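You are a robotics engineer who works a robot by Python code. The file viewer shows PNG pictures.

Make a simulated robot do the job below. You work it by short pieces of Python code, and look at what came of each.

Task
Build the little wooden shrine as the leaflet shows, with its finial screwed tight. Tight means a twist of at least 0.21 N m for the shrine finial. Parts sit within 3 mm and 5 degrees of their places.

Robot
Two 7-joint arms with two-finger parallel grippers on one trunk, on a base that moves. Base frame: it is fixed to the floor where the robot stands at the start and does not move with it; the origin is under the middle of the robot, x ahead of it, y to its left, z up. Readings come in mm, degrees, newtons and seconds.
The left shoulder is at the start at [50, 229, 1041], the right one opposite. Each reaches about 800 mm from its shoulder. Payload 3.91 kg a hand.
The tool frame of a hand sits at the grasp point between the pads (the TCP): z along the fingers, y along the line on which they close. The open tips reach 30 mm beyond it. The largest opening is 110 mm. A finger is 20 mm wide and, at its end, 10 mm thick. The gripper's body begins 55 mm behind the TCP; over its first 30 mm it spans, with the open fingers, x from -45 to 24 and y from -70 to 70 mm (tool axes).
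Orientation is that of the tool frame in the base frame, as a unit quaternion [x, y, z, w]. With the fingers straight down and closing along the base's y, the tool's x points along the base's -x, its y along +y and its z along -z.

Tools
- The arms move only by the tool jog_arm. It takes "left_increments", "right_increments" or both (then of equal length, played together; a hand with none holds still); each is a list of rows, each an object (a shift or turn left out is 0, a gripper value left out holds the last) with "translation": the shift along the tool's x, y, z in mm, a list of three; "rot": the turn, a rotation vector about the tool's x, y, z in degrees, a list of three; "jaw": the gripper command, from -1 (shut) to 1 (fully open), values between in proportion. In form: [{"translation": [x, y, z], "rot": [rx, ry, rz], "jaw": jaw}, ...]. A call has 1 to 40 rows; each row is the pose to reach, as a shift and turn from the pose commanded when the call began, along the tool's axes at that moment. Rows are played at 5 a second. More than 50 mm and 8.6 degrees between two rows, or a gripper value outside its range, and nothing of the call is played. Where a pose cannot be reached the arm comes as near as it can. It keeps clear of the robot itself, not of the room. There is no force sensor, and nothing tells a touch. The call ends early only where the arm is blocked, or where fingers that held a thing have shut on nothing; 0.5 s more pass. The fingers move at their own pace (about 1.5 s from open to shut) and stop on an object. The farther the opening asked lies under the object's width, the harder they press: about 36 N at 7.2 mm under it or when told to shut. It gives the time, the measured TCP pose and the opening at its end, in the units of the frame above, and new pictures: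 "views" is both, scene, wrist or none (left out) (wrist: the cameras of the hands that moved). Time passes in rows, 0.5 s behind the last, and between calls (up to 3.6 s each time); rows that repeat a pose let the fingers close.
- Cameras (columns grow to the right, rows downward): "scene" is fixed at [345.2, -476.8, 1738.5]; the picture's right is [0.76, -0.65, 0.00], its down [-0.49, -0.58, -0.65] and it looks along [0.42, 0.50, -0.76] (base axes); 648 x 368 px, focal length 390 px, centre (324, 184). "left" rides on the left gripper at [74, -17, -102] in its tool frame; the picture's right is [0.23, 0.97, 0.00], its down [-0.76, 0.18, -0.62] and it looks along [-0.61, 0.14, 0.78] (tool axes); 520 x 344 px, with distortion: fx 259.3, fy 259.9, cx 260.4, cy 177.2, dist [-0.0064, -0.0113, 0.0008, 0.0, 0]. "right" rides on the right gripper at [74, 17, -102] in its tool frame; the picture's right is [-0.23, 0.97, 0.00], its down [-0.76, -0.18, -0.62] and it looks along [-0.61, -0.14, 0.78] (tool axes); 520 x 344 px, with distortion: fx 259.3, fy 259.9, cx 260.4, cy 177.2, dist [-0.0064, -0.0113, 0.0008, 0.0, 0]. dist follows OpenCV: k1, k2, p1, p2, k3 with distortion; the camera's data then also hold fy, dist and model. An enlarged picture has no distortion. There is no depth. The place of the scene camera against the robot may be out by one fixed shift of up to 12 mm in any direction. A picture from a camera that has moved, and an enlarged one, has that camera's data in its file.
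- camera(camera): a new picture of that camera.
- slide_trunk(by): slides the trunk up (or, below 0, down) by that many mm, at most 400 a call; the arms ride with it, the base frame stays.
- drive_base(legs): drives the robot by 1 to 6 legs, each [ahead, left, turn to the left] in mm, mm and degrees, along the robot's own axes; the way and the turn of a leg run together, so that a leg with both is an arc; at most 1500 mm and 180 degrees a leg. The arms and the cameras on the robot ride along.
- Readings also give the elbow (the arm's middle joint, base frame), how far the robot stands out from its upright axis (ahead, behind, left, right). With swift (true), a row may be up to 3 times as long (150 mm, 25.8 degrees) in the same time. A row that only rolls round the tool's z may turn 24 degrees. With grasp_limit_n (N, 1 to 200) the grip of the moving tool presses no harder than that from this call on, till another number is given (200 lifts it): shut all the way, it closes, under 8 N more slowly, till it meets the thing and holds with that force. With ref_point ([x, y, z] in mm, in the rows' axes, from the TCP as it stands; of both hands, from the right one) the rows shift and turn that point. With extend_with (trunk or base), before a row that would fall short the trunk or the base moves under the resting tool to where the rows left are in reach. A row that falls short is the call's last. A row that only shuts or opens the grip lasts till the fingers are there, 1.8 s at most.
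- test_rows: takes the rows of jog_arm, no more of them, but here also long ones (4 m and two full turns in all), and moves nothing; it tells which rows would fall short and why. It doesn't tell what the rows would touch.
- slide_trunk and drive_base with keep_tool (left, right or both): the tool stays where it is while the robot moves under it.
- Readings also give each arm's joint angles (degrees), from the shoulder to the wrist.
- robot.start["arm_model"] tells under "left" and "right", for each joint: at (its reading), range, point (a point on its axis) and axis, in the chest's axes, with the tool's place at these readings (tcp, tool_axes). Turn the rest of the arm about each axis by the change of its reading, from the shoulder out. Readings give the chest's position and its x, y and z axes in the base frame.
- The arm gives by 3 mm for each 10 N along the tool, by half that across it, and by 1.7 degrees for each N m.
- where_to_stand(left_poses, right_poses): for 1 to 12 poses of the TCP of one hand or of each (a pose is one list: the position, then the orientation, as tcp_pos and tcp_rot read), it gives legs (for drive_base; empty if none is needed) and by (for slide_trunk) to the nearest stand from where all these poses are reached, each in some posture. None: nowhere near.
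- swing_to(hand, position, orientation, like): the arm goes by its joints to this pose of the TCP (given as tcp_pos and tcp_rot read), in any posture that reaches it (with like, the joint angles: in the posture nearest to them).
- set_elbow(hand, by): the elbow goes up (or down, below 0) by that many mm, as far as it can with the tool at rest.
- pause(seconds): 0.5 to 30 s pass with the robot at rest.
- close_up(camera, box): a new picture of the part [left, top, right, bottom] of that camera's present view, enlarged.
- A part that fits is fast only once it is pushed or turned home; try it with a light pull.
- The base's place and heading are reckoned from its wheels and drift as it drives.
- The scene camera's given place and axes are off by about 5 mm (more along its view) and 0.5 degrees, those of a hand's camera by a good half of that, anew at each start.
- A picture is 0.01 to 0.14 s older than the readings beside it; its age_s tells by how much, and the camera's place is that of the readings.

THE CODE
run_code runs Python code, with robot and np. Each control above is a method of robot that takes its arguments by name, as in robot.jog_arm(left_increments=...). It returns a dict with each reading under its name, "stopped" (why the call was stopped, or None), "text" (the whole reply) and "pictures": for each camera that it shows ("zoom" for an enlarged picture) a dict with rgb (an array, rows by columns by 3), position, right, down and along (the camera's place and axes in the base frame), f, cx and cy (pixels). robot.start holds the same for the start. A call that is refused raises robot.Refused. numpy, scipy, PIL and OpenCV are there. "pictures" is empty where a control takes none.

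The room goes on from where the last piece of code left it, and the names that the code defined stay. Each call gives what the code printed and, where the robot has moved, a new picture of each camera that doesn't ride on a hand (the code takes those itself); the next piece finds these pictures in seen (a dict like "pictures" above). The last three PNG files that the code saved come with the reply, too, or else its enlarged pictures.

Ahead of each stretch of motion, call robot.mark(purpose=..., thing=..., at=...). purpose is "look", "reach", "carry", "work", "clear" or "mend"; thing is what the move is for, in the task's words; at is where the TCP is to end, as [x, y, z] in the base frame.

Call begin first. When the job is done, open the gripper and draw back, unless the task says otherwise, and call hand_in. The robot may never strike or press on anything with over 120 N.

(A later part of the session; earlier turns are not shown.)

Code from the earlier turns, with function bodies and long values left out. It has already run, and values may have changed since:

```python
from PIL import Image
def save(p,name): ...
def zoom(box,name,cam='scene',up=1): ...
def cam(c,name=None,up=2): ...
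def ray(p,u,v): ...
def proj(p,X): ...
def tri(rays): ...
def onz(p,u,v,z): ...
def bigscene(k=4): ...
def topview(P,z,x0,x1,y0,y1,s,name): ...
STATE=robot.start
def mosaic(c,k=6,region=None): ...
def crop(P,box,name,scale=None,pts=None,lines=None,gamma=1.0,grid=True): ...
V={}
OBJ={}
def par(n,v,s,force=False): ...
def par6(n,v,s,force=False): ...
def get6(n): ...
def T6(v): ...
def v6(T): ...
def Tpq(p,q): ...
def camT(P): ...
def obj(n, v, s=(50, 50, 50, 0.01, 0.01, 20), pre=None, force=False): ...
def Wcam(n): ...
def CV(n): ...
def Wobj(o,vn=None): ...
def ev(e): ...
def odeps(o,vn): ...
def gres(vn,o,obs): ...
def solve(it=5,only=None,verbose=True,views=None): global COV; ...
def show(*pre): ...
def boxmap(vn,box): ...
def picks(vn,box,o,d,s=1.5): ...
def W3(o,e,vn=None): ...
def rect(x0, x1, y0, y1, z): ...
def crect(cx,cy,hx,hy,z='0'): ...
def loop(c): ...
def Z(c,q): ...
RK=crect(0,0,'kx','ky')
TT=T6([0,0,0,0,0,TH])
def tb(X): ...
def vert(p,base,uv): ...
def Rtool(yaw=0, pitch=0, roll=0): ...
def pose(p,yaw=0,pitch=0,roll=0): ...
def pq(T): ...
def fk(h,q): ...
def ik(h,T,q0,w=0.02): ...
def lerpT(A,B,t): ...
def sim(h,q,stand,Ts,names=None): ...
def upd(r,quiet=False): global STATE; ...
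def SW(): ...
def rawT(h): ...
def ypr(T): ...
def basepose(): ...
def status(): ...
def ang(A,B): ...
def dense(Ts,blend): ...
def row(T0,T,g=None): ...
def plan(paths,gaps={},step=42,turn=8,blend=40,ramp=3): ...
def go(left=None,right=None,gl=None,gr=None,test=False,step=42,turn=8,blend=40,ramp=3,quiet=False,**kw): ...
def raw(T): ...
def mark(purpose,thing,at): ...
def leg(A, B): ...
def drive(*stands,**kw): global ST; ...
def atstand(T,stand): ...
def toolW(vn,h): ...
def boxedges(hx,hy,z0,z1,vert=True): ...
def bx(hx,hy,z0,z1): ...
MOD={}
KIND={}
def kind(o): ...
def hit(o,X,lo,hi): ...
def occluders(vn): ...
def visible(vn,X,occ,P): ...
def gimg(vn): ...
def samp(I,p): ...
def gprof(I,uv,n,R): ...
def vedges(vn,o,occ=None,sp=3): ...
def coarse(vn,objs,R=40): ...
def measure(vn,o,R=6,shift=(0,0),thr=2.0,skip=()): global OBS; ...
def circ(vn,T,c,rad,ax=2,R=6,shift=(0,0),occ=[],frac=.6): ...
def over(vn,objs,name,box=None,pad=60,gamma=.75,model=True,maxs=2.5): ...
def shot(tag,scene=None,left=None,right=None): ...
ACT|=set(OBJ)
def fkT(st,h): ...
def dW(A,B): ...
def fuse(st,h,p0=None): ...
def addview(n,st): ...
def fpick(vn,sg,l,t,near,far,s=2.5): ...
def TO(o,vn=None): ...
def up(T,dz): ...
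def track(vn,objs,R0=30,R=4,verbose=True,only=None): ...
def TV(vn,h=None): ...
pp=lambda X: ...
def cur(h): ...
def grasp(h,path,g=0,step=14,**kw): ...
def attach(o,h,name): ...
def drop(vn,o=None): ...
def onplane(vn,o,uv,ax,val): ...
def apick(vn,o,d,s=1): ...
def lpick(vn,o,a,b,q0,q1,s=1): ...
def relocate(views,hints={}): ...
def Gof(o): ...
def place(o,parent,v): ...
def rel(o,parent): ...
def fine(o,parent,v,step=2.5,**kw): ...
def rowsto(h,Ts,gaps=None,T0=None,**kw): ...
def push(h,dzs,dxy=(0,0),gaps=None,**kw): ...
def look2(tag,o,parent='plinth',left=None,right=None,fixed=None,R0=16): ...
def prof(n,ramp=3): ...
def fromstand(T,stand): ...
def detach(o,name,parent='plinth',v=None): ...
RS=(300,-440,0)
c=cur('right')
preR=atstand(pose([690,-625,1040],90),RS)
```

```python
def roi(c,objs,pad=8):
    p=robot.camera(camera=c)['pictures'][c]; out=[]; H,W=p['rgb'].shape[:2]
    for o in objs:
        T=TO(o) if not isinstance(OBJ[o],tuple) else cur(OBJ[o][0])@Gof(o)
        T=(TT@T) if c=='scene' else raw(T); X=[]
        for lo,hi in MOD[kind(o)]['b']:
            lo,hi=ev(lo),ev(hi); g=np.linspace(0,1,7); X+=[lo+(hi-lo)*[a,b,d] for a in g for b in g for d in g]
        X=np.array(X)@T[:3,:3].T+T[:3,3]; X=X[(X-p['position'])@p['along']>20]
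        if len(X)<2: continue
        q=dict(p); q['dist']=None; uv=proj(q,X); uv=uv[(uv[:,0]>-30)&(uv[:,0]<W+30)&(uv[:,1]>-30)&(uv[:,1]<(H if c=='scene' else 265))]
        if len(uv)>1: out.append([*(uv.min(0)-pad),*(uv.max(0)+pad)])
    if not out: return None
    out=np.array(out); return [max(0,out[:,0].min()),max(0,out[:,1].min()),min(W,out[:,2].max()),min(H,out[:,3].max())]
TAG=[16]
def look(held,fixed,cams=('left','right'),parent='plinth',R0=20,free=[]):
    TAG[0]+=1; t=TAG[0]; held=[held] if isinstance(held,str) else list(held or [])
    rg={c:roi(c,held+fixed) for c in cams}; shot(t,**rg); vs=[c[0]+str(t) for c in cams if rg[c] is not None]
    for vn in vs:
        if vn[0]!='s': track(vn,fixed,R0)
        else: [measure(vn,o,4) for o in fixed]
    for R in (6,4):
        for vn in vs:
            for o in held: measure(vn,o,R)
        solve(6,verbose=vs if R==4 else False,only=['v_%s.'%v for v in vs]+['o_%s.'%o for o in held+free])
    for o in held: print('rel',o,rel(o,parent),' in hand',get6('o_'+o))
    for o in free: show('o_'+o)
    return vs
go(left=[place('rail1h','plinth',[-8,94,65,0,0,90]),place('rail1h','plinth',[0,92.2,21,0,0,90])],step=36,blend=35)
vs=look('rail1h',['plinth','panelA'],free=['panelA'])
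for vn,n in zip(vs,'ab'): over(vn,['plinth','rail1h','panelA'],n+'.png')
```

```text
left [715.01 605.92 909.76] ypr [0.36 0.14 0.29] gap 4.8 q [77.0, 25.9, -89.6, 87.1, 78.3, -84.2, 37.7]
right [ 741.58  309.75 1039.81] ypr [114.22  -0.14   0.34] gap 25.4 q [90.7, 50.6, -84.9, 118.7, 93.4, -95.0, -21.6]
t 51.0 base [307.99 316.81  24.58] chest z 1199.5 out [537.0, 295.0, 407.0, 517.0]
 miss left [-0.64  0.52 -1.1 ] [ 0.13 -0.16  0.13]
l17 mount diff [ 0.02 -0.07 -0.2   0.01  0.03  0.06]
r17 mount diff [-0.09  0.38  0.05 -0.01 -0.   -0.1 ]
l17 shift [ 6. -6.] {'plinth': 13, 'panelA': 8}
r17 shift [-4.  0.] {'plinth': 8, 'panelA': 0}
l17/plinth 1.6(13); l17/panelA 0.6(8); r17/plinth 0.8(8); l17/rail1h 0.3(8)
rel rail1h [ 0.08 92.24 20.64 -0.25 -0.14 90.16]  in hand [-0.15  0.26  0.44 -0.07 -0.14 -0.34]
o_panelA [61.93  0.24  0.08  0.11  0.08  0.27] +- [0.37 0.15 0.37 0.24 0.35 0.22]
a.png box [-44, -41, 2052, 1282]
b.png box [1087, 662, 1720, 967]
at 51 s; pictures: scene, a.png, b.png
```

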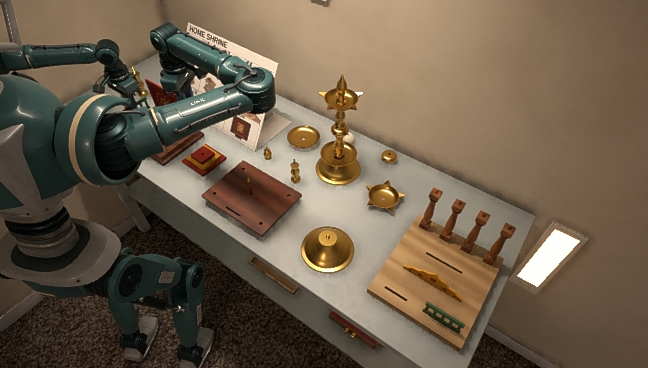

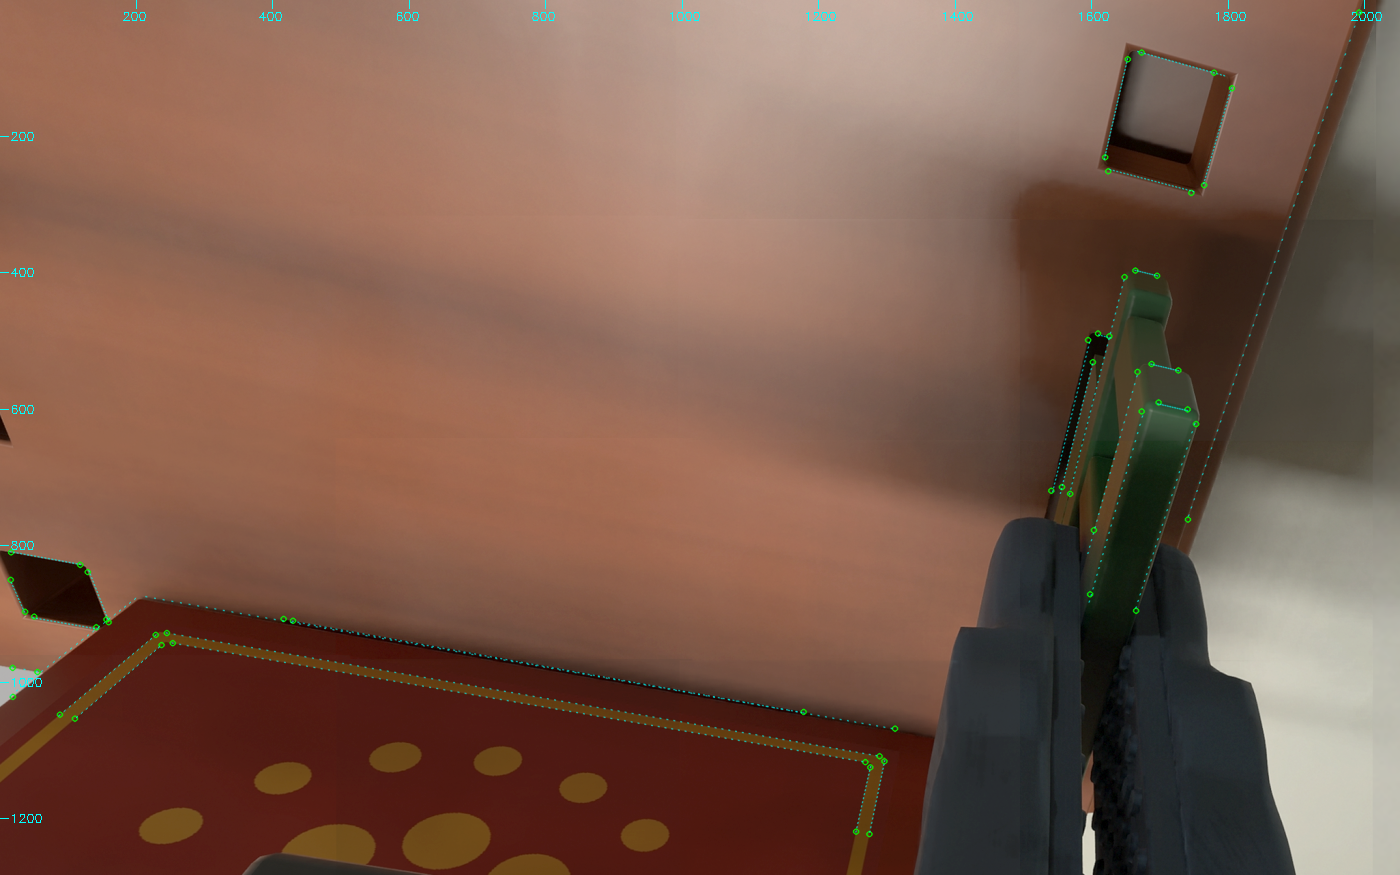

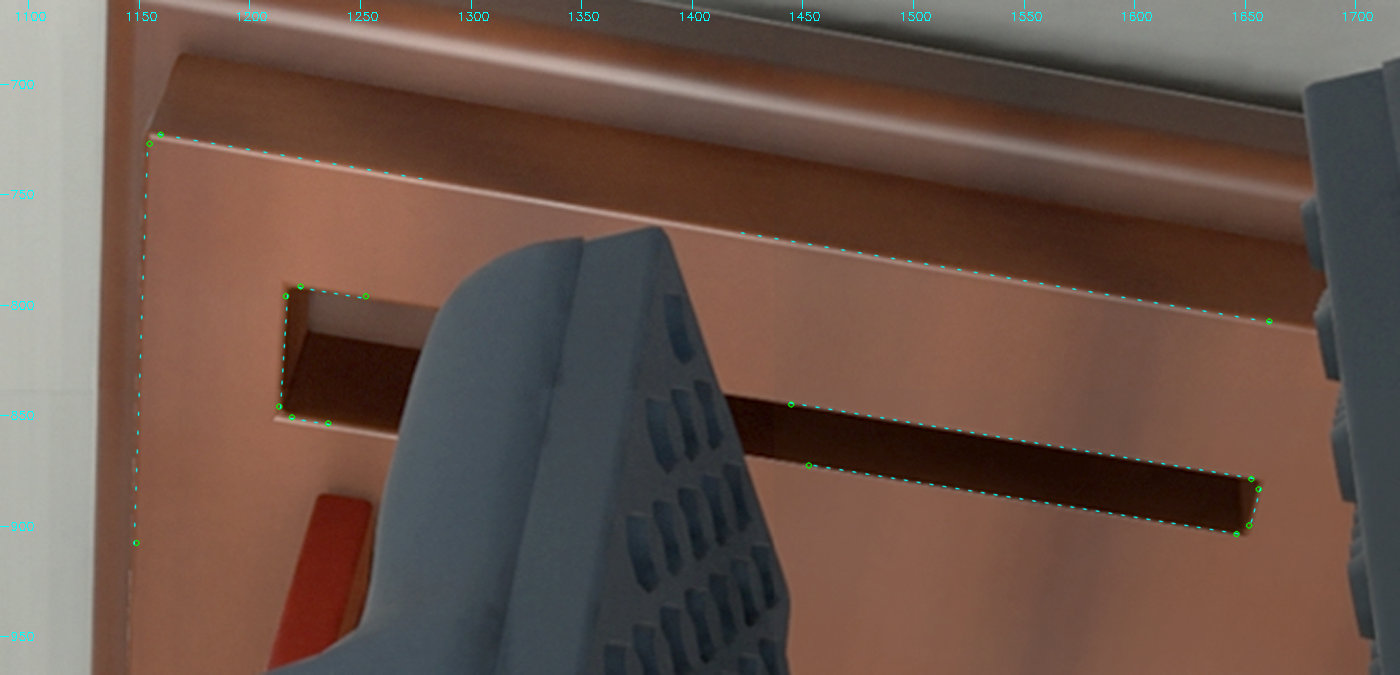

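```python
def insert(o,v,thing,parent='plinth',gain=.7,press=3.5,mouth=16):
    h=OBJ[o][0]; r=rel(o,parent); v=np.array(v,float); d=v-r; d[3:]=(d[3:]+180)%360-180
    t=r+d*gain; zs=[]; z=r[2]
    while z>v[2]-press+.01:
        z-=1.5 if not zs else (2.2 if z>v[2]+mouth-5 else (4 if z>v[2]+1 else 2.5)); z=max(z,v[2]-press); zs.append(z)
    mark('work',thing,place(o,parent,v))
    return rowsto(h,[place(o,parent,[t[0],t[1],z,*t[3:]]) for z in zs])
insert('rail1h',[0,92.2,0,0,0,90],'side rail')
vs=look('rail1h',['plinth','panelA'],cams=['left'])
over(vs[0],['plinth','rail1h','panelA'],'a.png')
```

```text
miss left [ 0.15 -0.84  2.73 -0.18  0.02  0.09] gap 4.8 t 53.0
l18 mount diff [-0.04  0.09  0.01 -0.03  0.03  0.  ]
l18 shift [-2.  0.] {'plinth': 9, 'panelA': 5}
l18/plinth 1.4(9); l18/panelA 0.9(5); l18/rail1h 0.4(5)
rel rail1h [-0.01 91.56 -0.71 -0.09  0.06 90.22]  in hand [-0.16  0.26  0.45 -0.09 -0.15 -0.36]
a.png box [-44, -34, 2124, 1277]
at 53 s; pictures: scene, a.png
```

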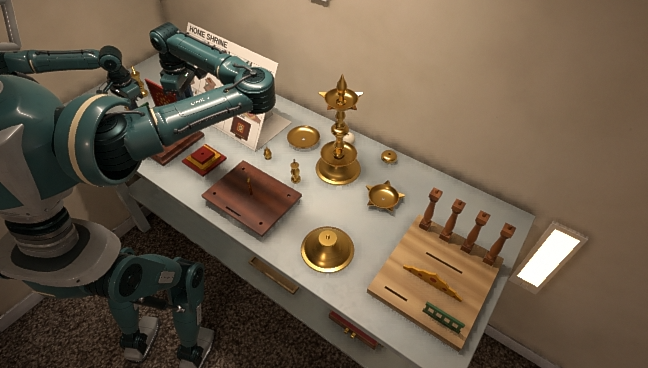

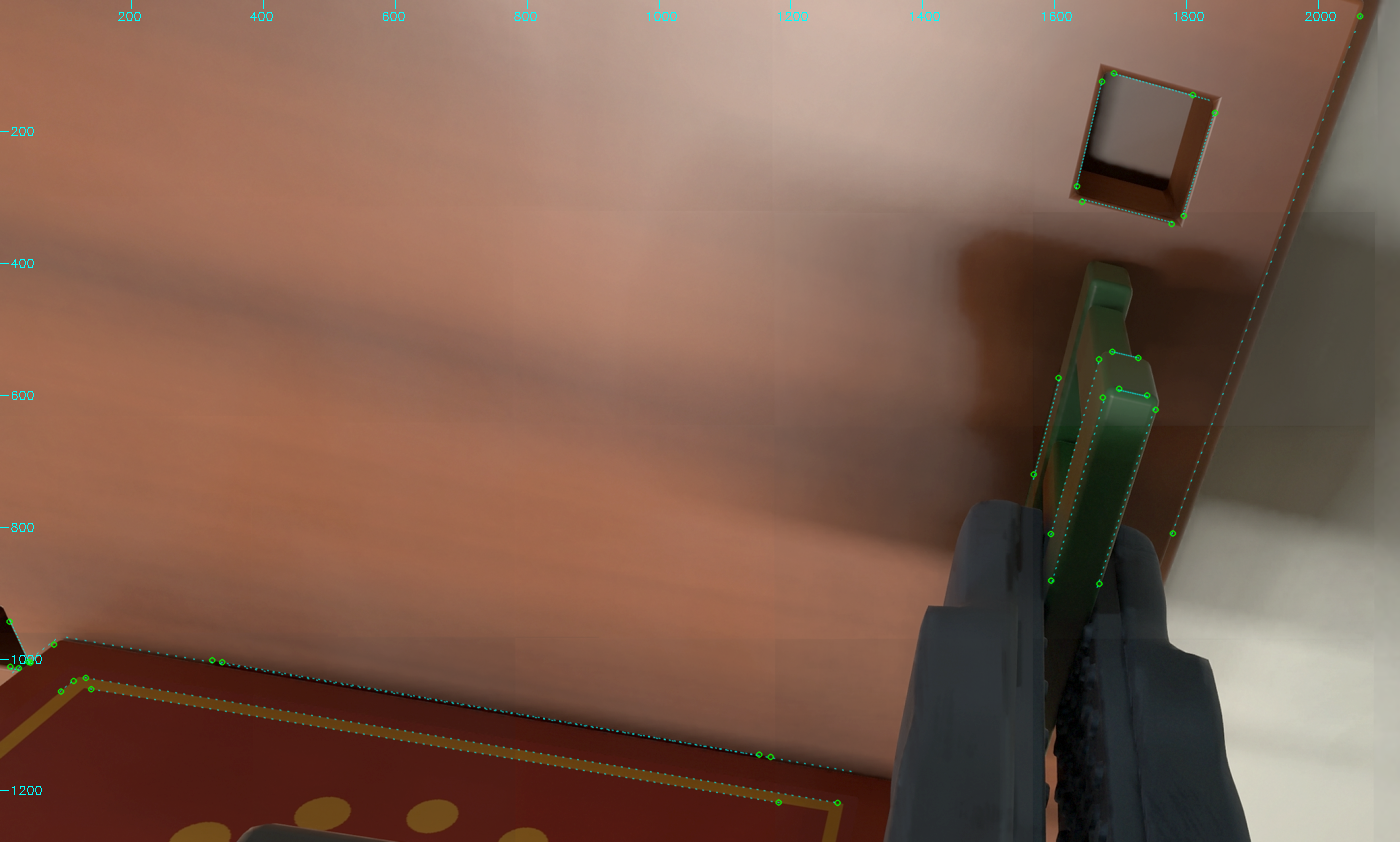

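```python
def release(h,gap,path,back=2.5,**kw):
    c=cur(h); rows,ps=plan({h:[up(c,0.01)]+path if False else path},{h:gap},kw.get('step',38),8,kw.get('blend',30),3)
    rr=rows[h+'_increments']; first=row(c,c,gap); rows[h+'_increments']=[first]+rr
    if 'gap2' in kw:
        for r in rr[4:]: r['jaw']=kw['gap2']/55-1
    upd(robot.jog_arm(**rows)); print(' miss',dW(cur(h),path[-1]))
detach('rail1h','railA',v=[0,91.8,0,0,0,90])
RS=(330,-450,0)
c=cur('left'); preL=atstand(pose([765,-330,1060],-90),RS); print(v6(preL),ypr(preL))
mark('clear','side rail',preL)
release('left',26,[up(c,55),pose([680,608,1030],-10),preL],gap2=50)
l2=CV('l2'); m=boxmap('l2',[0,0,3120,2064])
for yy in (-100,-130,-160):
    o,d=ray(l2,*m((441,262))); print('knee',o+d*(yy-o[1])/d[1])
cam('left','a.png');
```

```text
[ 653.54  606.93 1060.    180.      0.    114.58] [-65.42  -0.     0.  ]
left [ 653.62  609.55 1057.6 ] ypr [-65.65  -0.04  -0.15] gap 50.0 q [89.4, 35.5, -80.6, 105.2, 92.0, -98.9, -20.2]
right [ 741.75  309.74 1039.88] ypr [114.21  -0.16   0.31] gap 25.4 q [90.7, 50.6, -84.9, 118.7, 93.3, -95.0, -21.6]
t 57.4 base [307.99 316.81  24.58] chest z 1200.0 out [491.0, 295.0, 455.0, 517.0]
 miss [ 0.07  2.62 -2.4  -0.02  0.15 -0.23]
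knee [ 180.53 -100.    456.  ]
knee [ 161.56 -130.    391.91]
knee [ 142.58 -160.    327.81]
at 57 s; pictures: scene, a.png
```

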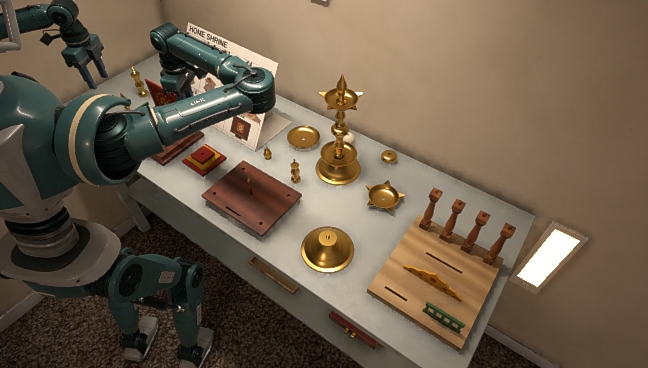

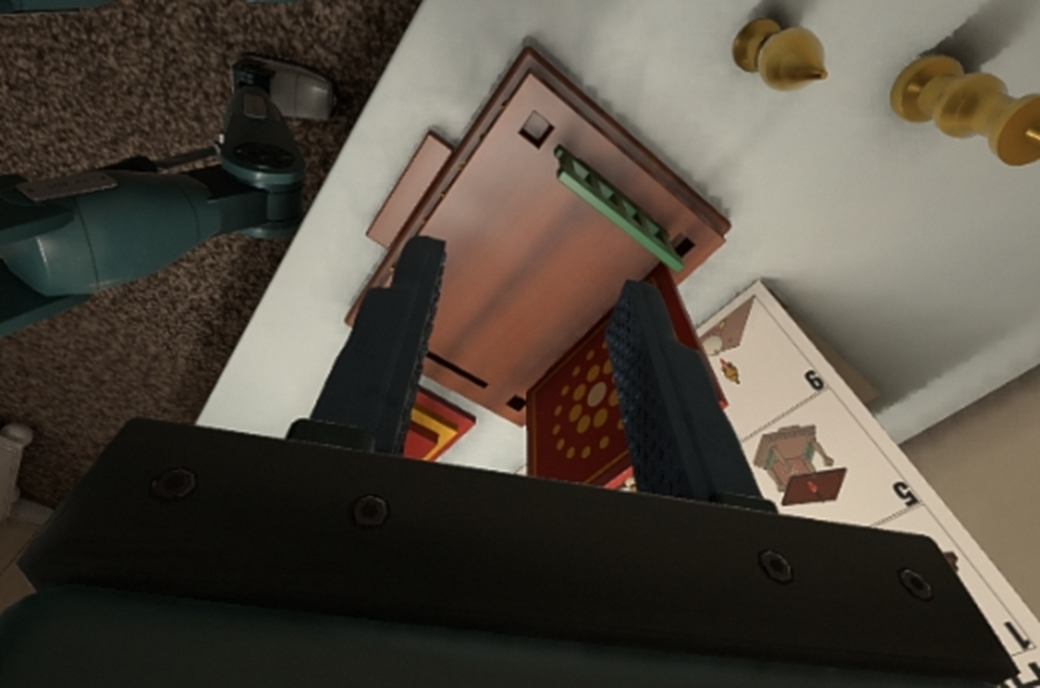

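```python
mark('reach','side rail',[680,-570,876])
r=drive(RS)
cam('left','a.png');cam('right','b.png');
```

```text
legs [[-142.83 -759.74  -24.58]]
STOPPED stopped in leg 1: the robot was blocked (the scanner: something stands in the base's way); the commanded pose is now the measured one clock: 63.9
left_tcp_pos: [600.9, 517.1, 1057.8]
left_tcp_rot: [0.485, 0.874, -0.001, 0.0]
left_finger_gap: 50.0
left_joint angles: [89.4, 35.5, -80.6, 105.2, 92.0, -98.9, -20.1]
left_elbow: [357.2, 681.8, 1199.8]
right_tcp_pos: [727.1, 232.7, 1040.4]
right_tcp_rot: [0.874, -0.485, -0.001, 0.002]
right_finger_gap: 25.4
right_joint angles: [90.7, 50.6, -84.9, 118.7, 93.3, -94.9, -21.6]
right_elbow: [761.0, -64.4, 1204.1]
trunk travel left (down, up): [-420.0, 83.0]
robot x, y, heading: [298.5, 181.1, 31.8]
stands out: [491.0, 295.0, 455.0, 517.0]
chest position: [298.6, 182.5, 1200.4]
chest axes: [[0.848, 0.53, 0.0], [-0.53, 0.848, 0.0], [0.0, 0.0, 1.0]]
stopped in leg 1: the robot was blocked (the scanner: something stands in the base's way); the commanded pose is now the measured one
left [ 721.11  370.79 1057.49] ypr [-72.23   0.04  -0.11] gap 50.0 q [89.4, 35.5, -80.6, 105.2, 92.0, -98.9, -20.1]
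right [ 773.54   64.13 1040.12] ypr [107.71  -0.03   0.27] gap 25.4 q [90.7, 50.6, -84.9, 118.7, 93.3, -94.9, -21.6]
t 63.9 base [344.96 119.49  17.58] chest z 1200.4 out [491.0, 295.0, 455.0, 517.0]
at 64 s; pictures: scene, a.png, b.png
```

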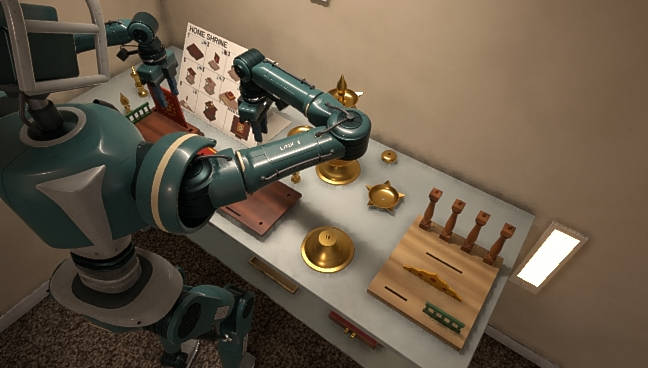

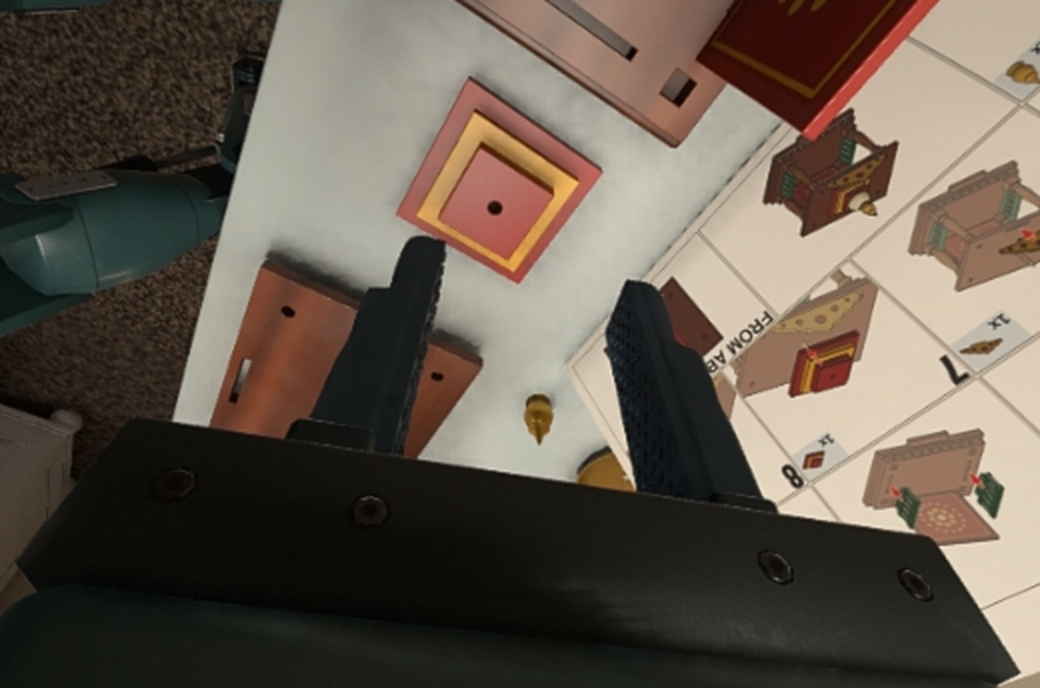

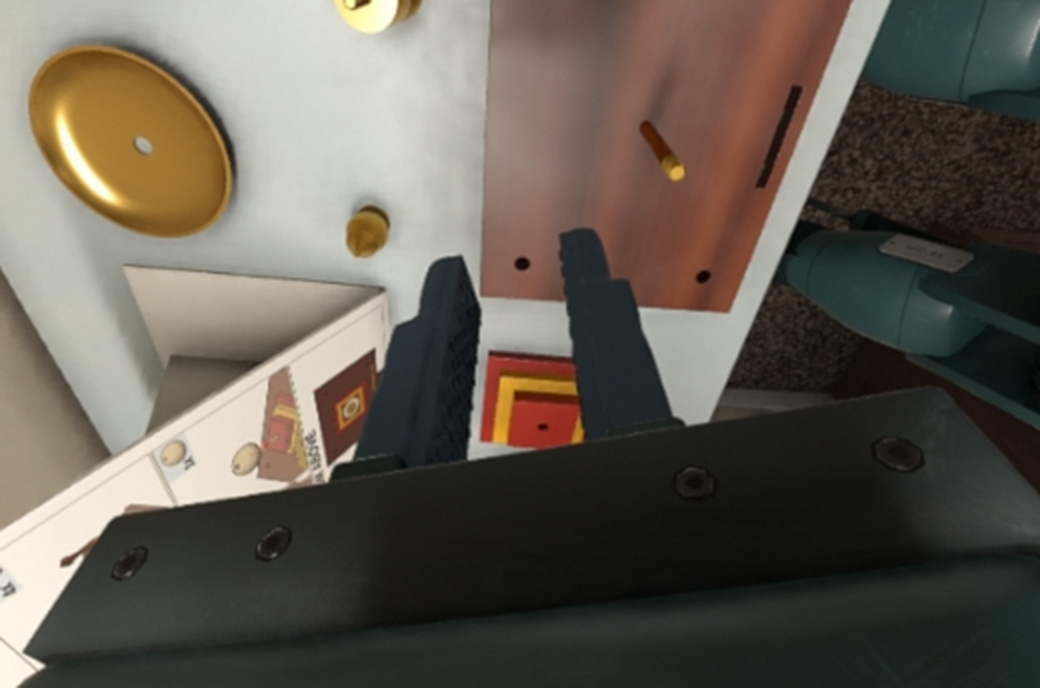

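```python
TAG[0]+=1; t=TAG[0]
shot(t,left=[90,0,400,235],right=[150,0,440,230])
relocate({'l%d'%t:['plinth','tier','roof','panelA'],'r%d'%t:['roof','tier']},{'l%d'%t:('roof',{'-hx,hy,0':(288,311),'hx,hy,0':(437,376)}),'r%d'%t:('roof',{'-hx,hy,0':(703,277),'hx,hy,0':(522,263)})})
print(t)
b=basepose(); RS=(305,-430,0)
mark('reach','side rail',[680,-570,876])
r=drive((b[0]-35,-60,13),RS)
cam('left','a.png');cam('right','b.png');
```

```text
l19 mount diff [-0.36  0.19 -0.01 -0.06  0.05 -0.03]
r19 mount diff [ 0.34 -0.02 -0.09 -0.03  0.05  0.01]
l19 [-2. -2.] [9, 13, 9, 5]
r19 [-2.  0.] [9, 6]
l19 [8, 13, 9, 5]
r19 [9, 6]
l19/plinth 1.6(8); l19/tier 0.9(13); l19/roof 0.4(9); l19/panelA 0.5(5); r19/roof 0.2(9); r19/tier 0.3(6)
st3 [ 9.13 13.2  -0.1   0.    0.03 -0.39] +- [0.75 0.93 0.27 0.03 0.03 0.06]
v_l19 [ 0.22  0.31  0.07  0.04  0.03 -0.02] +- [0.42 0.4  0.37 0.05 0.05 0.05]
v_r19 [ 0.32 -0.13  0.42  0.02  0.05  0.02] +- [0.42 0.39 0.37 0.05 0.05 0.05]
left [ 722.14  364.81 1057.54] ypr [-72.13  -0.05  -0.06] gap 50.0 q [89.4, 35.5, -80.6, 105.2, 92.0, -98.9, -20.1]
right [ 774.05   58.29 1039.63] ypr [107.81  -0.05   0.36] gap 25.4 q [90.7, 50.6, -84.9, 118.7, 93.3, -94.9, -21.6]
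t 63.9 base [345.7  113.34  17.66] chest z 1200.4 out [491.0, 295.0, 455.0, 517.0]
19
legs [[ -79.6  -157.96   -4.66]
 [ -47.66 -367.76  -13.  ]]
left [ 742.15 -295.34 1056.86] ypr [-90.28  -0.    -0.06] gap 50.0 q [89.4, 35.5, -80.6, 105.2, 92.0, -98.9, -20.1]
right [ 697.29 -601.08 1041.  ] ypr [89.54 -0.06  0.28] gap 25.4 q [90.7, 50.6, -84.9, 118.7, 93.3, -94.9, -21.6]
t 69.3 base [ 305.98 -413.94   -0.24] chest z 1200.7 out [491.0, 295.0, 455.0, 516.0]
at 69 s; pictures: scene, a.png, b.png
```

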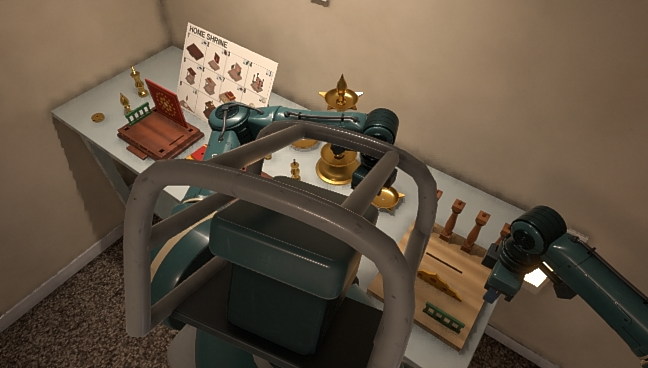

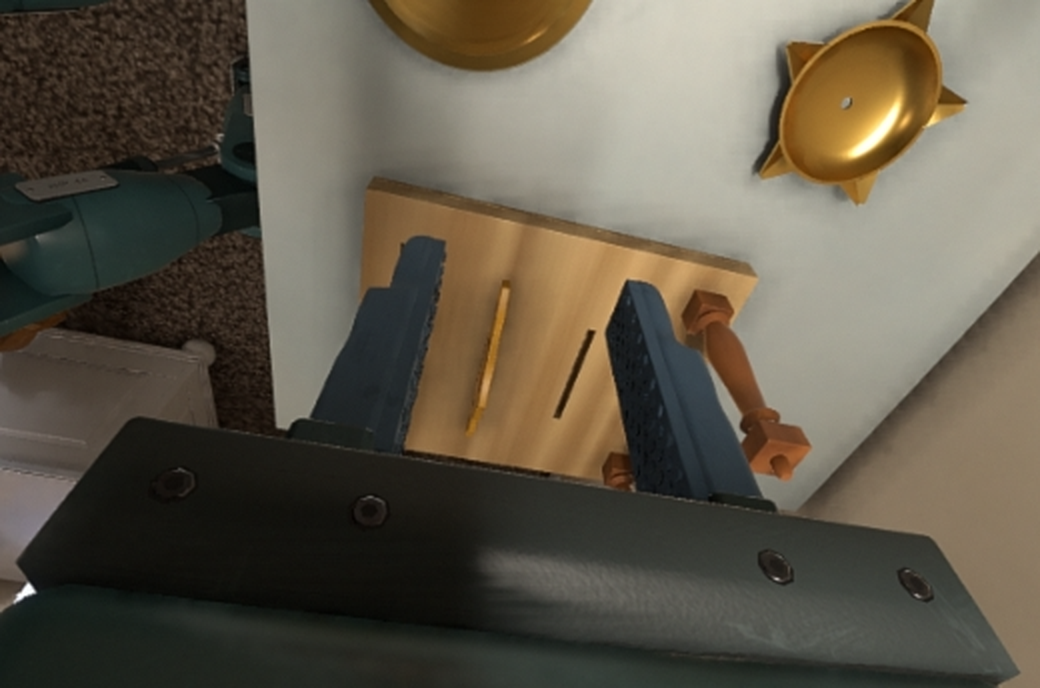

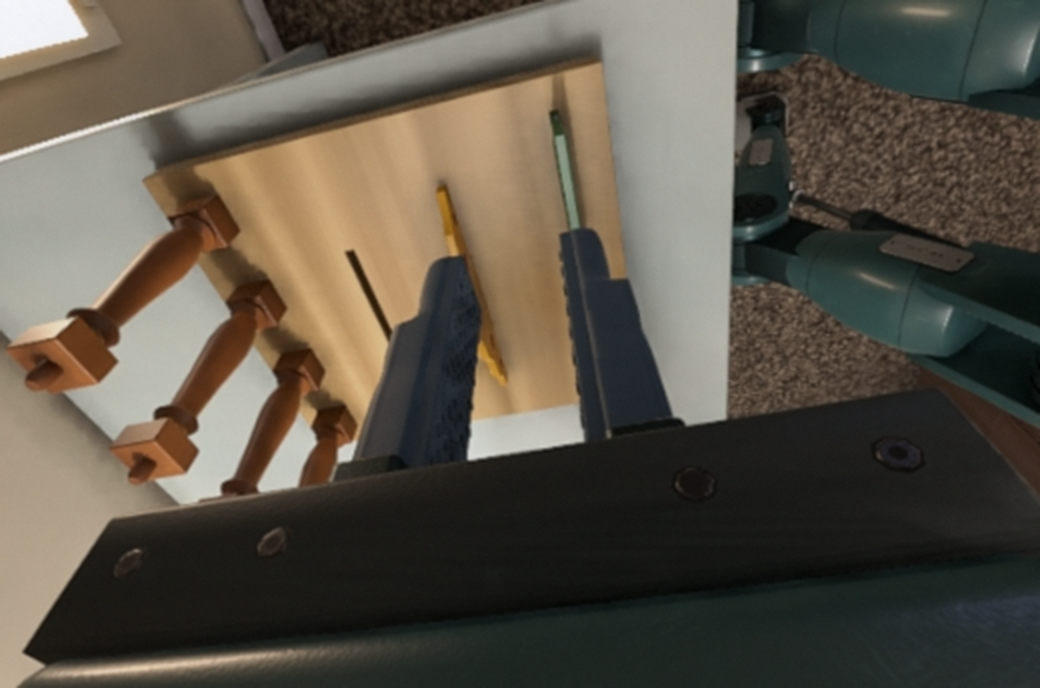

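```python
TAG[0]+=1; t=TAG[0]
shot(t,left=[175,80,420,250],right=[0,20,330,250],scene=[110,70,215,165])
relocate({'l%d'%t:['rack','p1','crest'],'r%d'%t:['rack','p2','p3','p4','crest','rail2']},{'l%d'%t:('rack',{RK[0]:(367,188),RK[1]:(758,279)}),'r%d'%t:('rack',{RK[3]:(603,62),RK[2]:(143,180)})})
print(t,v6(TO('p1')),v6(TO('rail2')))
over('s%d'%t,['plinth','panelA','railA'],'c.png')
def gpose(o,p,yaw,pitch=0):
    T=TO(o); return pose(T[:3,:3]@np.array(p,float)+T[:3,3],yaw+v6(T)[5],pitch)
gL=gpose('p1',[0,0,157],-90); gR=gpose('rail2',[0,-9,52],90)
kw=dict(left=[up(gL,75),up(gL,40)],right=[up(gR,85),up(gR,36)],gl=50,gr=28)
go(**kw,test=True)
sim('left',STATE['left_joint angles'],(*basepose(),1200),[up(gL,75),gL]);
```

```text
l20 mount diff [ 0.27  0.09 -0.16  0.03  0.02 -0.07]
r20 mount diff [ 0.19 -0.22  0.22 -0.03  0.04 -0.09]
l20 [-6.  4.] [3, 12, 2]
r20 [-6.  6.] [3, 9, 17, 17, 1, 4]
l20 [3, 12, 2]
r20 [3, 9, 17, 17, 1, 4]
l20/rack 0.3(3); l20/p1 1.0(12); l20/crest 0.3(2); r20/rack 0.3(3); r20/p2 1.4(9); r20/p3 1.1(17); r20/p4 0.8(17); r20/crest 0.8(1); r20/rail2 0.7(4)
st4 [ 8.59 -3.59 -0.1   0.01  0.02  0.11] +- [0.78 1.33 0.28 0.03 0.02 0.08]
v_l20 [ 0.62 -0.03 -0.43  0.04  0.07 -0.02] +- [0.43 0.41 0.39 0.06 0.06 0.06]
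v_r20 [ 0.43 -0.78  0.12  0.09  0.04  0.01] +- [0.43 0.41 0.39 0.05 0.05 0.06]
left [ 740.73 -304.62 1057.26] ypr [-89.7   -0.08  -0.01] gap 50.0 q [89.4, 35.5, -80.6, 105.2, 92.0, -98.9, -20.1]
right [ 697.41 -611.96 1040.25] ypr [90.11 -0.15  0.35] gap 25.4 q [90.7, 50.6, -84.9, 118.7, 93.3, -94.9, -21.6]
t 69.3 base [ 305.17 -427.53    0.26] chest z 1200.7 out [491.0, 295.0, 455.0, 516.0]
20 [ 903.65 -408.08  824.42    0.05    0.01   -0.27] [ 677.65 -560.15  824.42    0.02   -0.01   -0.33]
c.png box [645, 410, 1256, 1003]
10 rows: every row is in reach
left 0 err 0.0/0.0 [ 93.  -3. -84.  38.  87. -96. -50.] elbow [ 663. -231. 1217.] d 590
left 1 err 0.0/0.0 [ 86.  -2. -86.  39.  84. -89. -50.] elbow [ 663. -229. 1178.] d 589
at 69 s; pictures: scene, c.png
```

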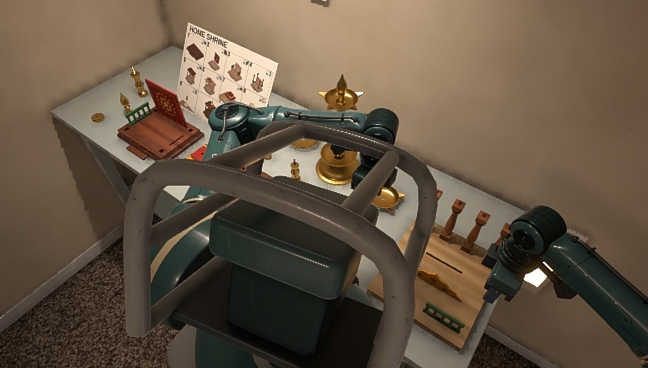

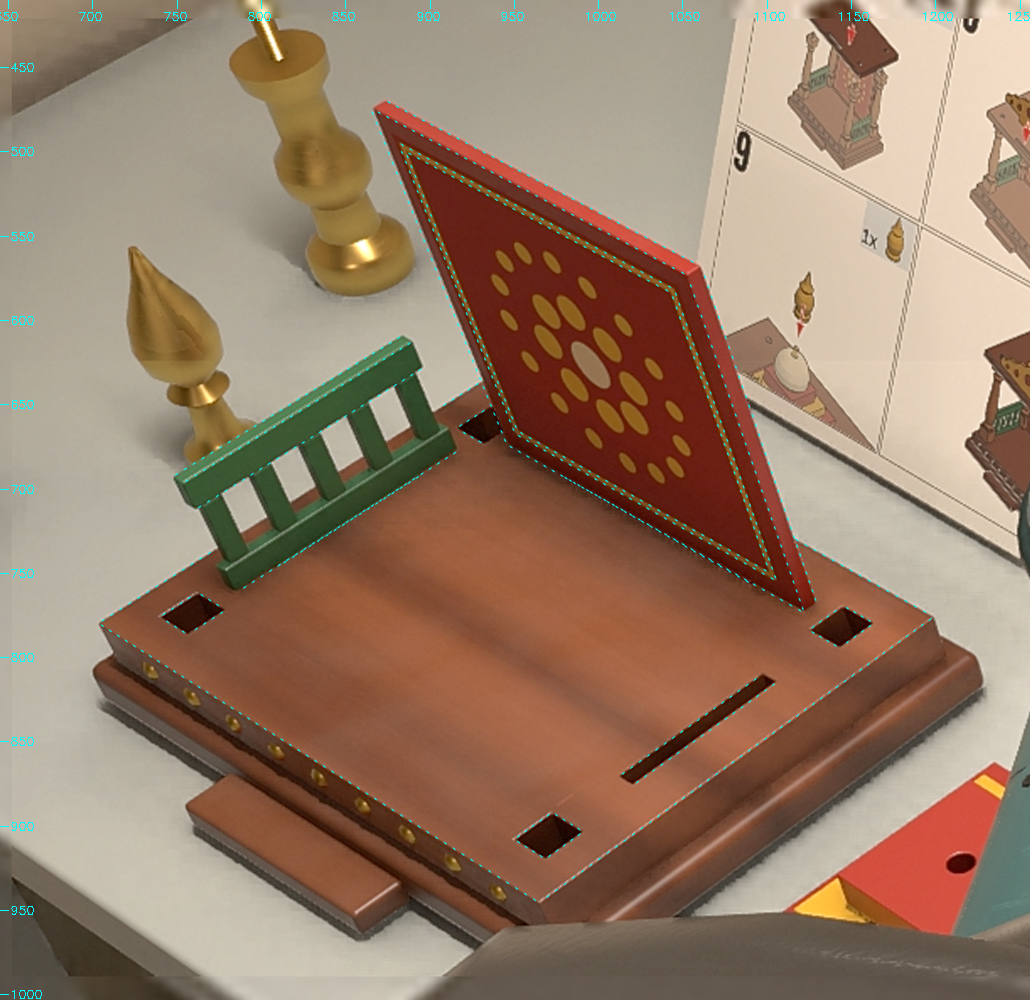

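```python
mark('reach','side rail',gR)
go(**kw)
vs=look(None,['rack','p1','p2','p3','p4','crest','rail2']); status()
print(dW(cur('left'),gL),dW(cur('right'),gR))
for vn,n in zip(vs,'ab'): over(vn,['rack','p1','p2','p3','p4','crest','rail2'],n+'.png')
```

```text
left [ 902.77 -407.41 1021.14] ypr [-90.19  -0.09  -0.21] gap 50.0 q [88.6, -1.6, -82.9, 40.1, 83.7, -93.6, -49.1]
right [ 676.79 -569.38  912.21] ypr [89.6   0.17 -0.02] gap 28.5 q [77.2, 43.5, -94.8, 118.6, 75.2, -82.5, -12.9]
t 71.8 base [ 305.   -427.79    0.26] chest z 1200.8 out [653.0, 295.0, 295.0, 488.0]
 miss left [-0.9   0.8  -0.29] [0.09 0.21 0.08]
 miss right [-0.81 -0.21 -0.2 ] [ 0.17 -0.02 -0.07]
l21 mount diff [-0.25 -0.05 -0.11 -0.09 -0.03  0.08]
r21 mount diff [ 0.27 -0.31 -0.13  0.01  0.05 -0.03]
l21 shift [-2. -8.] {'rack': 4, 'p1': 11, 'p2': 9, 'p3': 2, 'p4': 1, 'crest': 2, 'rail2': 7}
r21 shift [4. 2.] {'rack': 3, 'p1': 0, 'p2': 4, 'p3': 9, 'p4': 2, 'crest': 1, 'rail2': 8}
l21/rack 0.3(4); l21/p1 0.9(11); l21/p2 0.9(9); l21/p3 0.6(2); l21/p4 1.6(1); l21/crest 1.3(2); l21/rail2 1.1(7); r21/rack 0.4(3); r21/p2 1.2(4); r21/p3 1.2(9); r21/p4 0.9(2); r21/crest 0.1(1); r21/rail2 0.9(8)
left [ 903.12 -408.23 1021.32] ypr [-90.21   0.02  -0.17] gap 50.0 q [88.6, -1.6, -82.9, 40.1, 83.7, -93.6, -49.1]
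right [ 677.09 -569.93  912.45] ypr [89.65  0.11 -0.05] gap 28.5 q [77.2, 43.5, -94.8, 118.6, 75.2, -82.5, -12.9]
t 71.8 base [ 305.   -427.79    0.26] chest z 1200.8 out [653.0, 295.0, 295.0, 488.0]
[-0.55 -0.02 39.9  -0.02  0.17  0.06] [-0.51 -0.76 36.04  0.11 -0.05 -0.02]
a.png box [-26, -44, 1859, 1335]
b.png box [-44, -43, 1864, 1493]
at 72 s; pictures: scene, a.png, b.png
```

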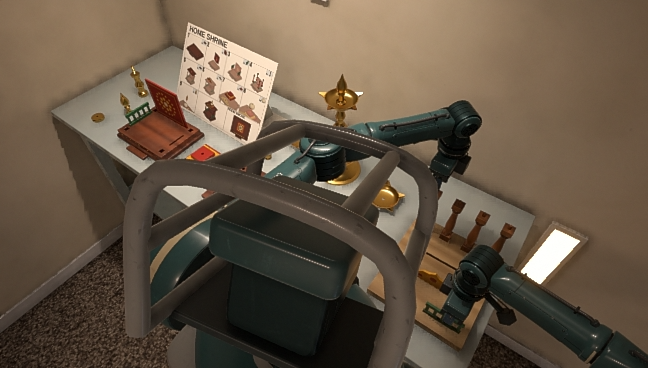

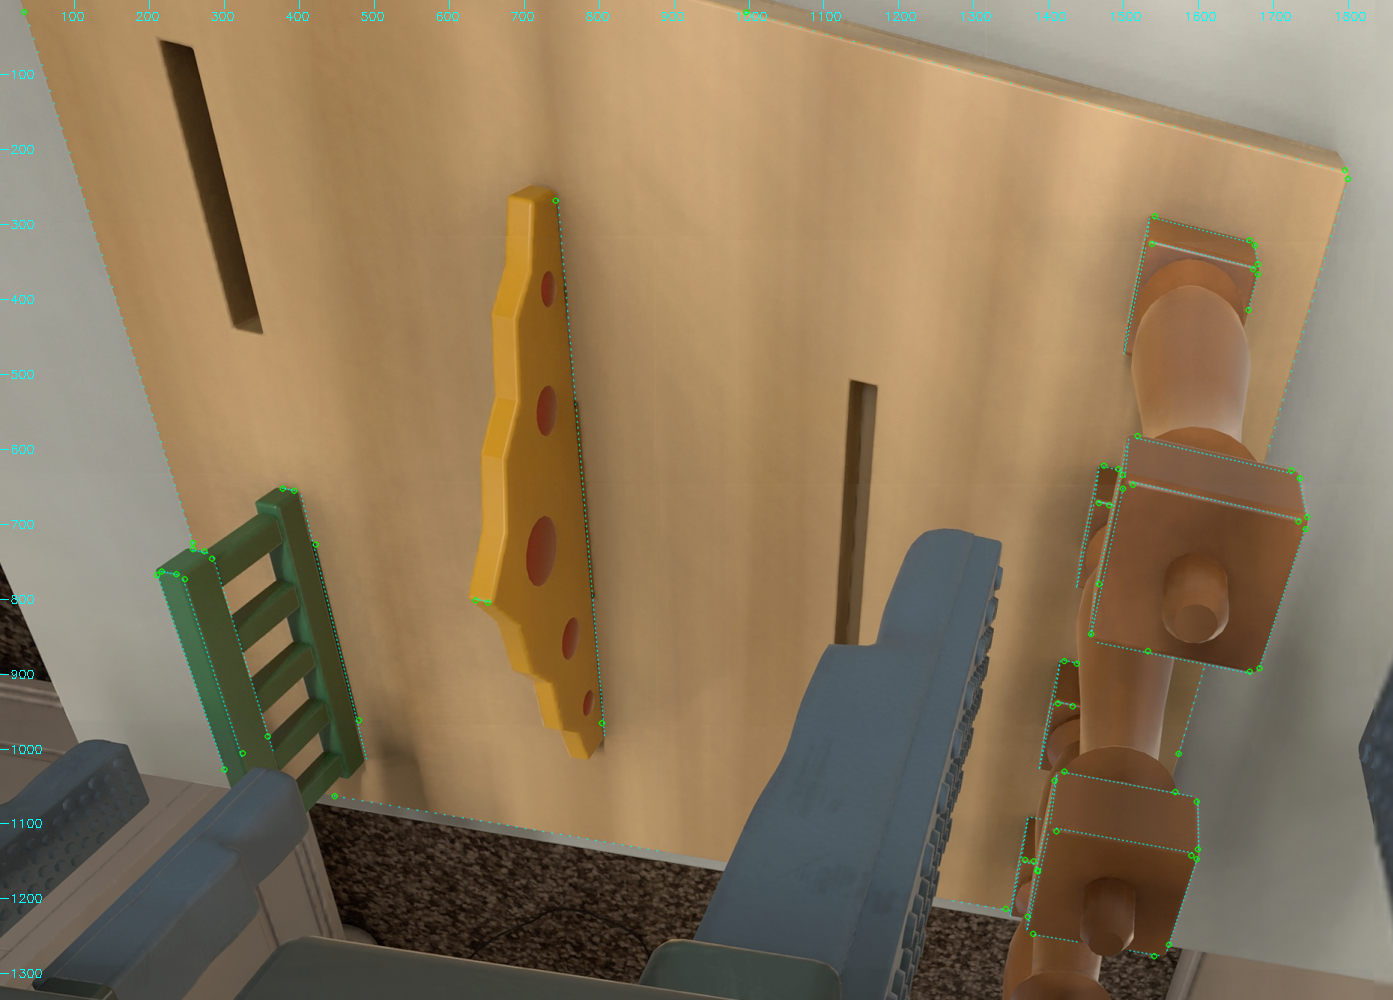

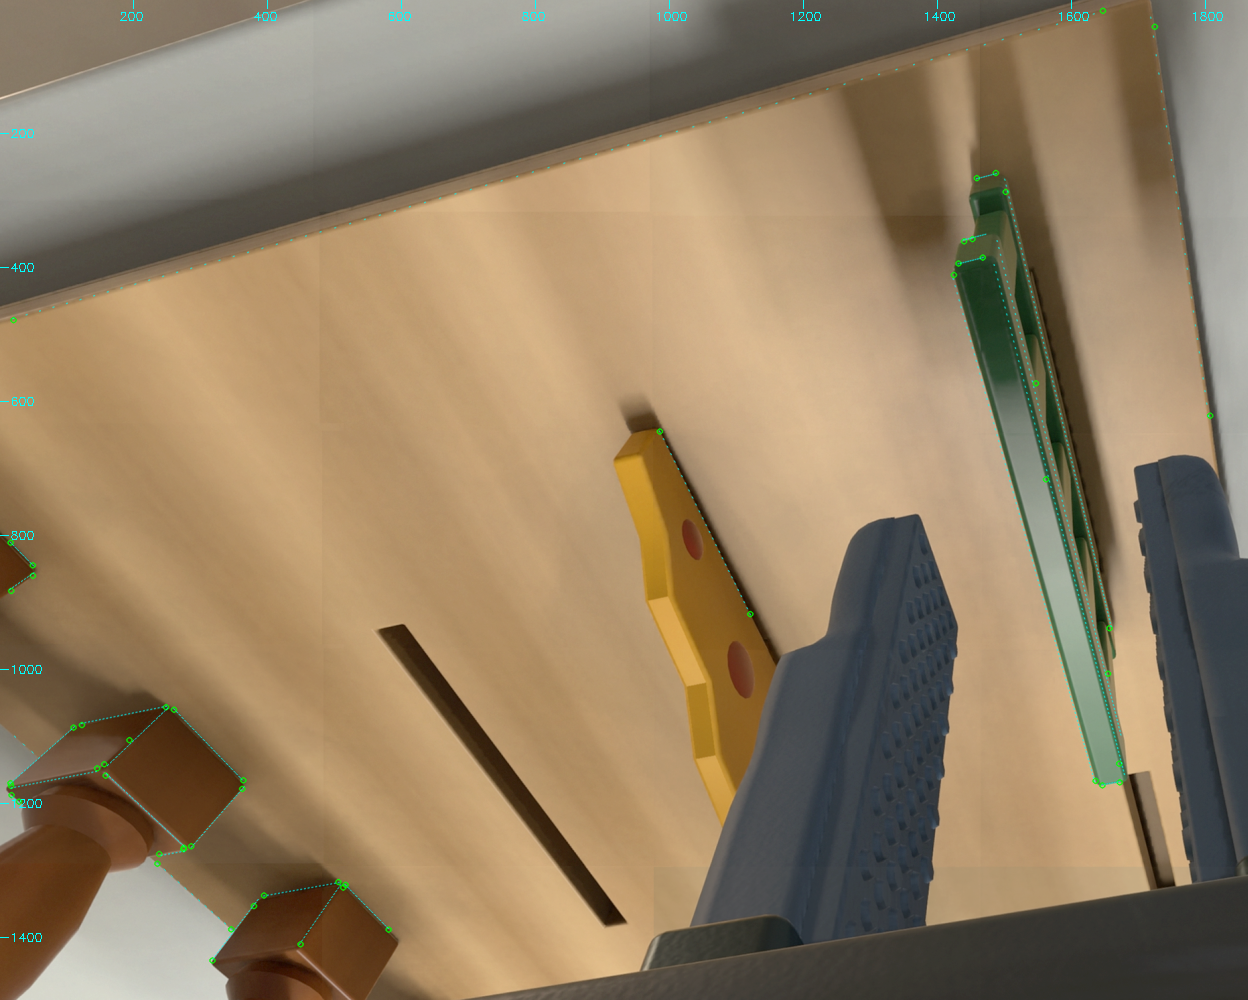

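```python
def grasp2(gain=.7,**tg):
    P={}
    for h,T in tg.items():
        T2=lerpT(cur(h),T,gain); T2[2,3]=T[2,3]; P[h]=[T2]
    rows,ps=plan(P,{},16,4,20,1.5)
    for rr in rows.values(): rr.append({**rr[-1],'jaw':-1})
    upd(robot.jog_arm(**rows),True); print({h:(dW(cur(h),T),STATE[h+'_finger_gap']) for h,T in tg.items()})
grasp2(left=gL,right=gR)
vs=look(None,['rack','p1','p2','p3','p4','crest','rail2'])
attach('p1','left','p1h'); attach('rail2','right','rail2h')
def chest(x,y,z,yaw,pitch=0):
    b=basepose(); return T6([b[0],b[1],0,0,0,b[2]])@pose([x,y,z],yaw,pitch)
if 20<STATE['left_finger_gap']<28 and 3<STATE['right_finger_gap']<7:
    mark('carry','side rail',[716,422,890])
    go(left=[up(cur('left'),75),chest(430,160,1112,-115)],right=[up(cur('right'),75),chest(420,-120,1012,-25)],blend=35,ramp=4,step=34)
cam('left','a.png');cam('right','b.png');
```

```text
{'left': (array([-0.48, -0.96,  0.52,  0.11,  0.23,  0.09]), 25.3), 'right': (array([-0.2 ,  0.46, -0.11,  0.14,  0.  , -0.05]), 5.1)}
l22 mount diff [-0.19  0.02  0.19 -0.09 -0.03  0.06]
r22 mount diff [ 0.34 -0.15  0.23 -0.01  0.07 -0.08]
l22 shift [-2. -2.] {'rack': 3, 'p1': 10, 'p2': 2, 'p3': 0, 'p4': 0, 'crest': 2, 'rail2': 6}
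r22 shift [4. 2.] {'rack': 2, 'p1': 0, 'p2': 0, 'p3': 5, 'p4': 0, 'crest': 1, 'rail2': 7}
l22/rack 0.6(3); l22/p1 0.7(10); l22/p2 0.9(2); l22/crest 0.9(2); l22/rail2 0.9(6); r22/rack 0.6(2); r22/p3 0.7(5); r22/crest 0.3(1); r22/rail2 0.4(7)
p1h [  1.13   0.51 157.48 180.     0.14  90.02]
rail2h [ -9.07   0.2   51.66 179.95  -0.02 -90.  ]
left [ 733.79 -264.47 1110.64] ypr [-114.95    0.01    0.38] gap 25.2 q [97.6, 41.9, -80.4, 106.5, 99.5, -102.1, -49.2]
right [ 724.27 -544.71 1012.02] ypr [-24.64  -0.25  -0.06] gap 5.2 q [84.8, 36.5, -83.0, 109.3, 87.6, -95.2, 97.3]
t 78.1 base [ 305.   -427.79    0.26] chest z 1196.7 out [489.0, 295.0, 485.0, 458.0]
 miss left [-0.48  1.37 -1.36] [-0.17 -0.34 -0.21]
 miss right [-1.27  1.17  0.02] [0.05 0.25 0.1 ]
at 78 s; pictures: scene, a.png, b.png
```

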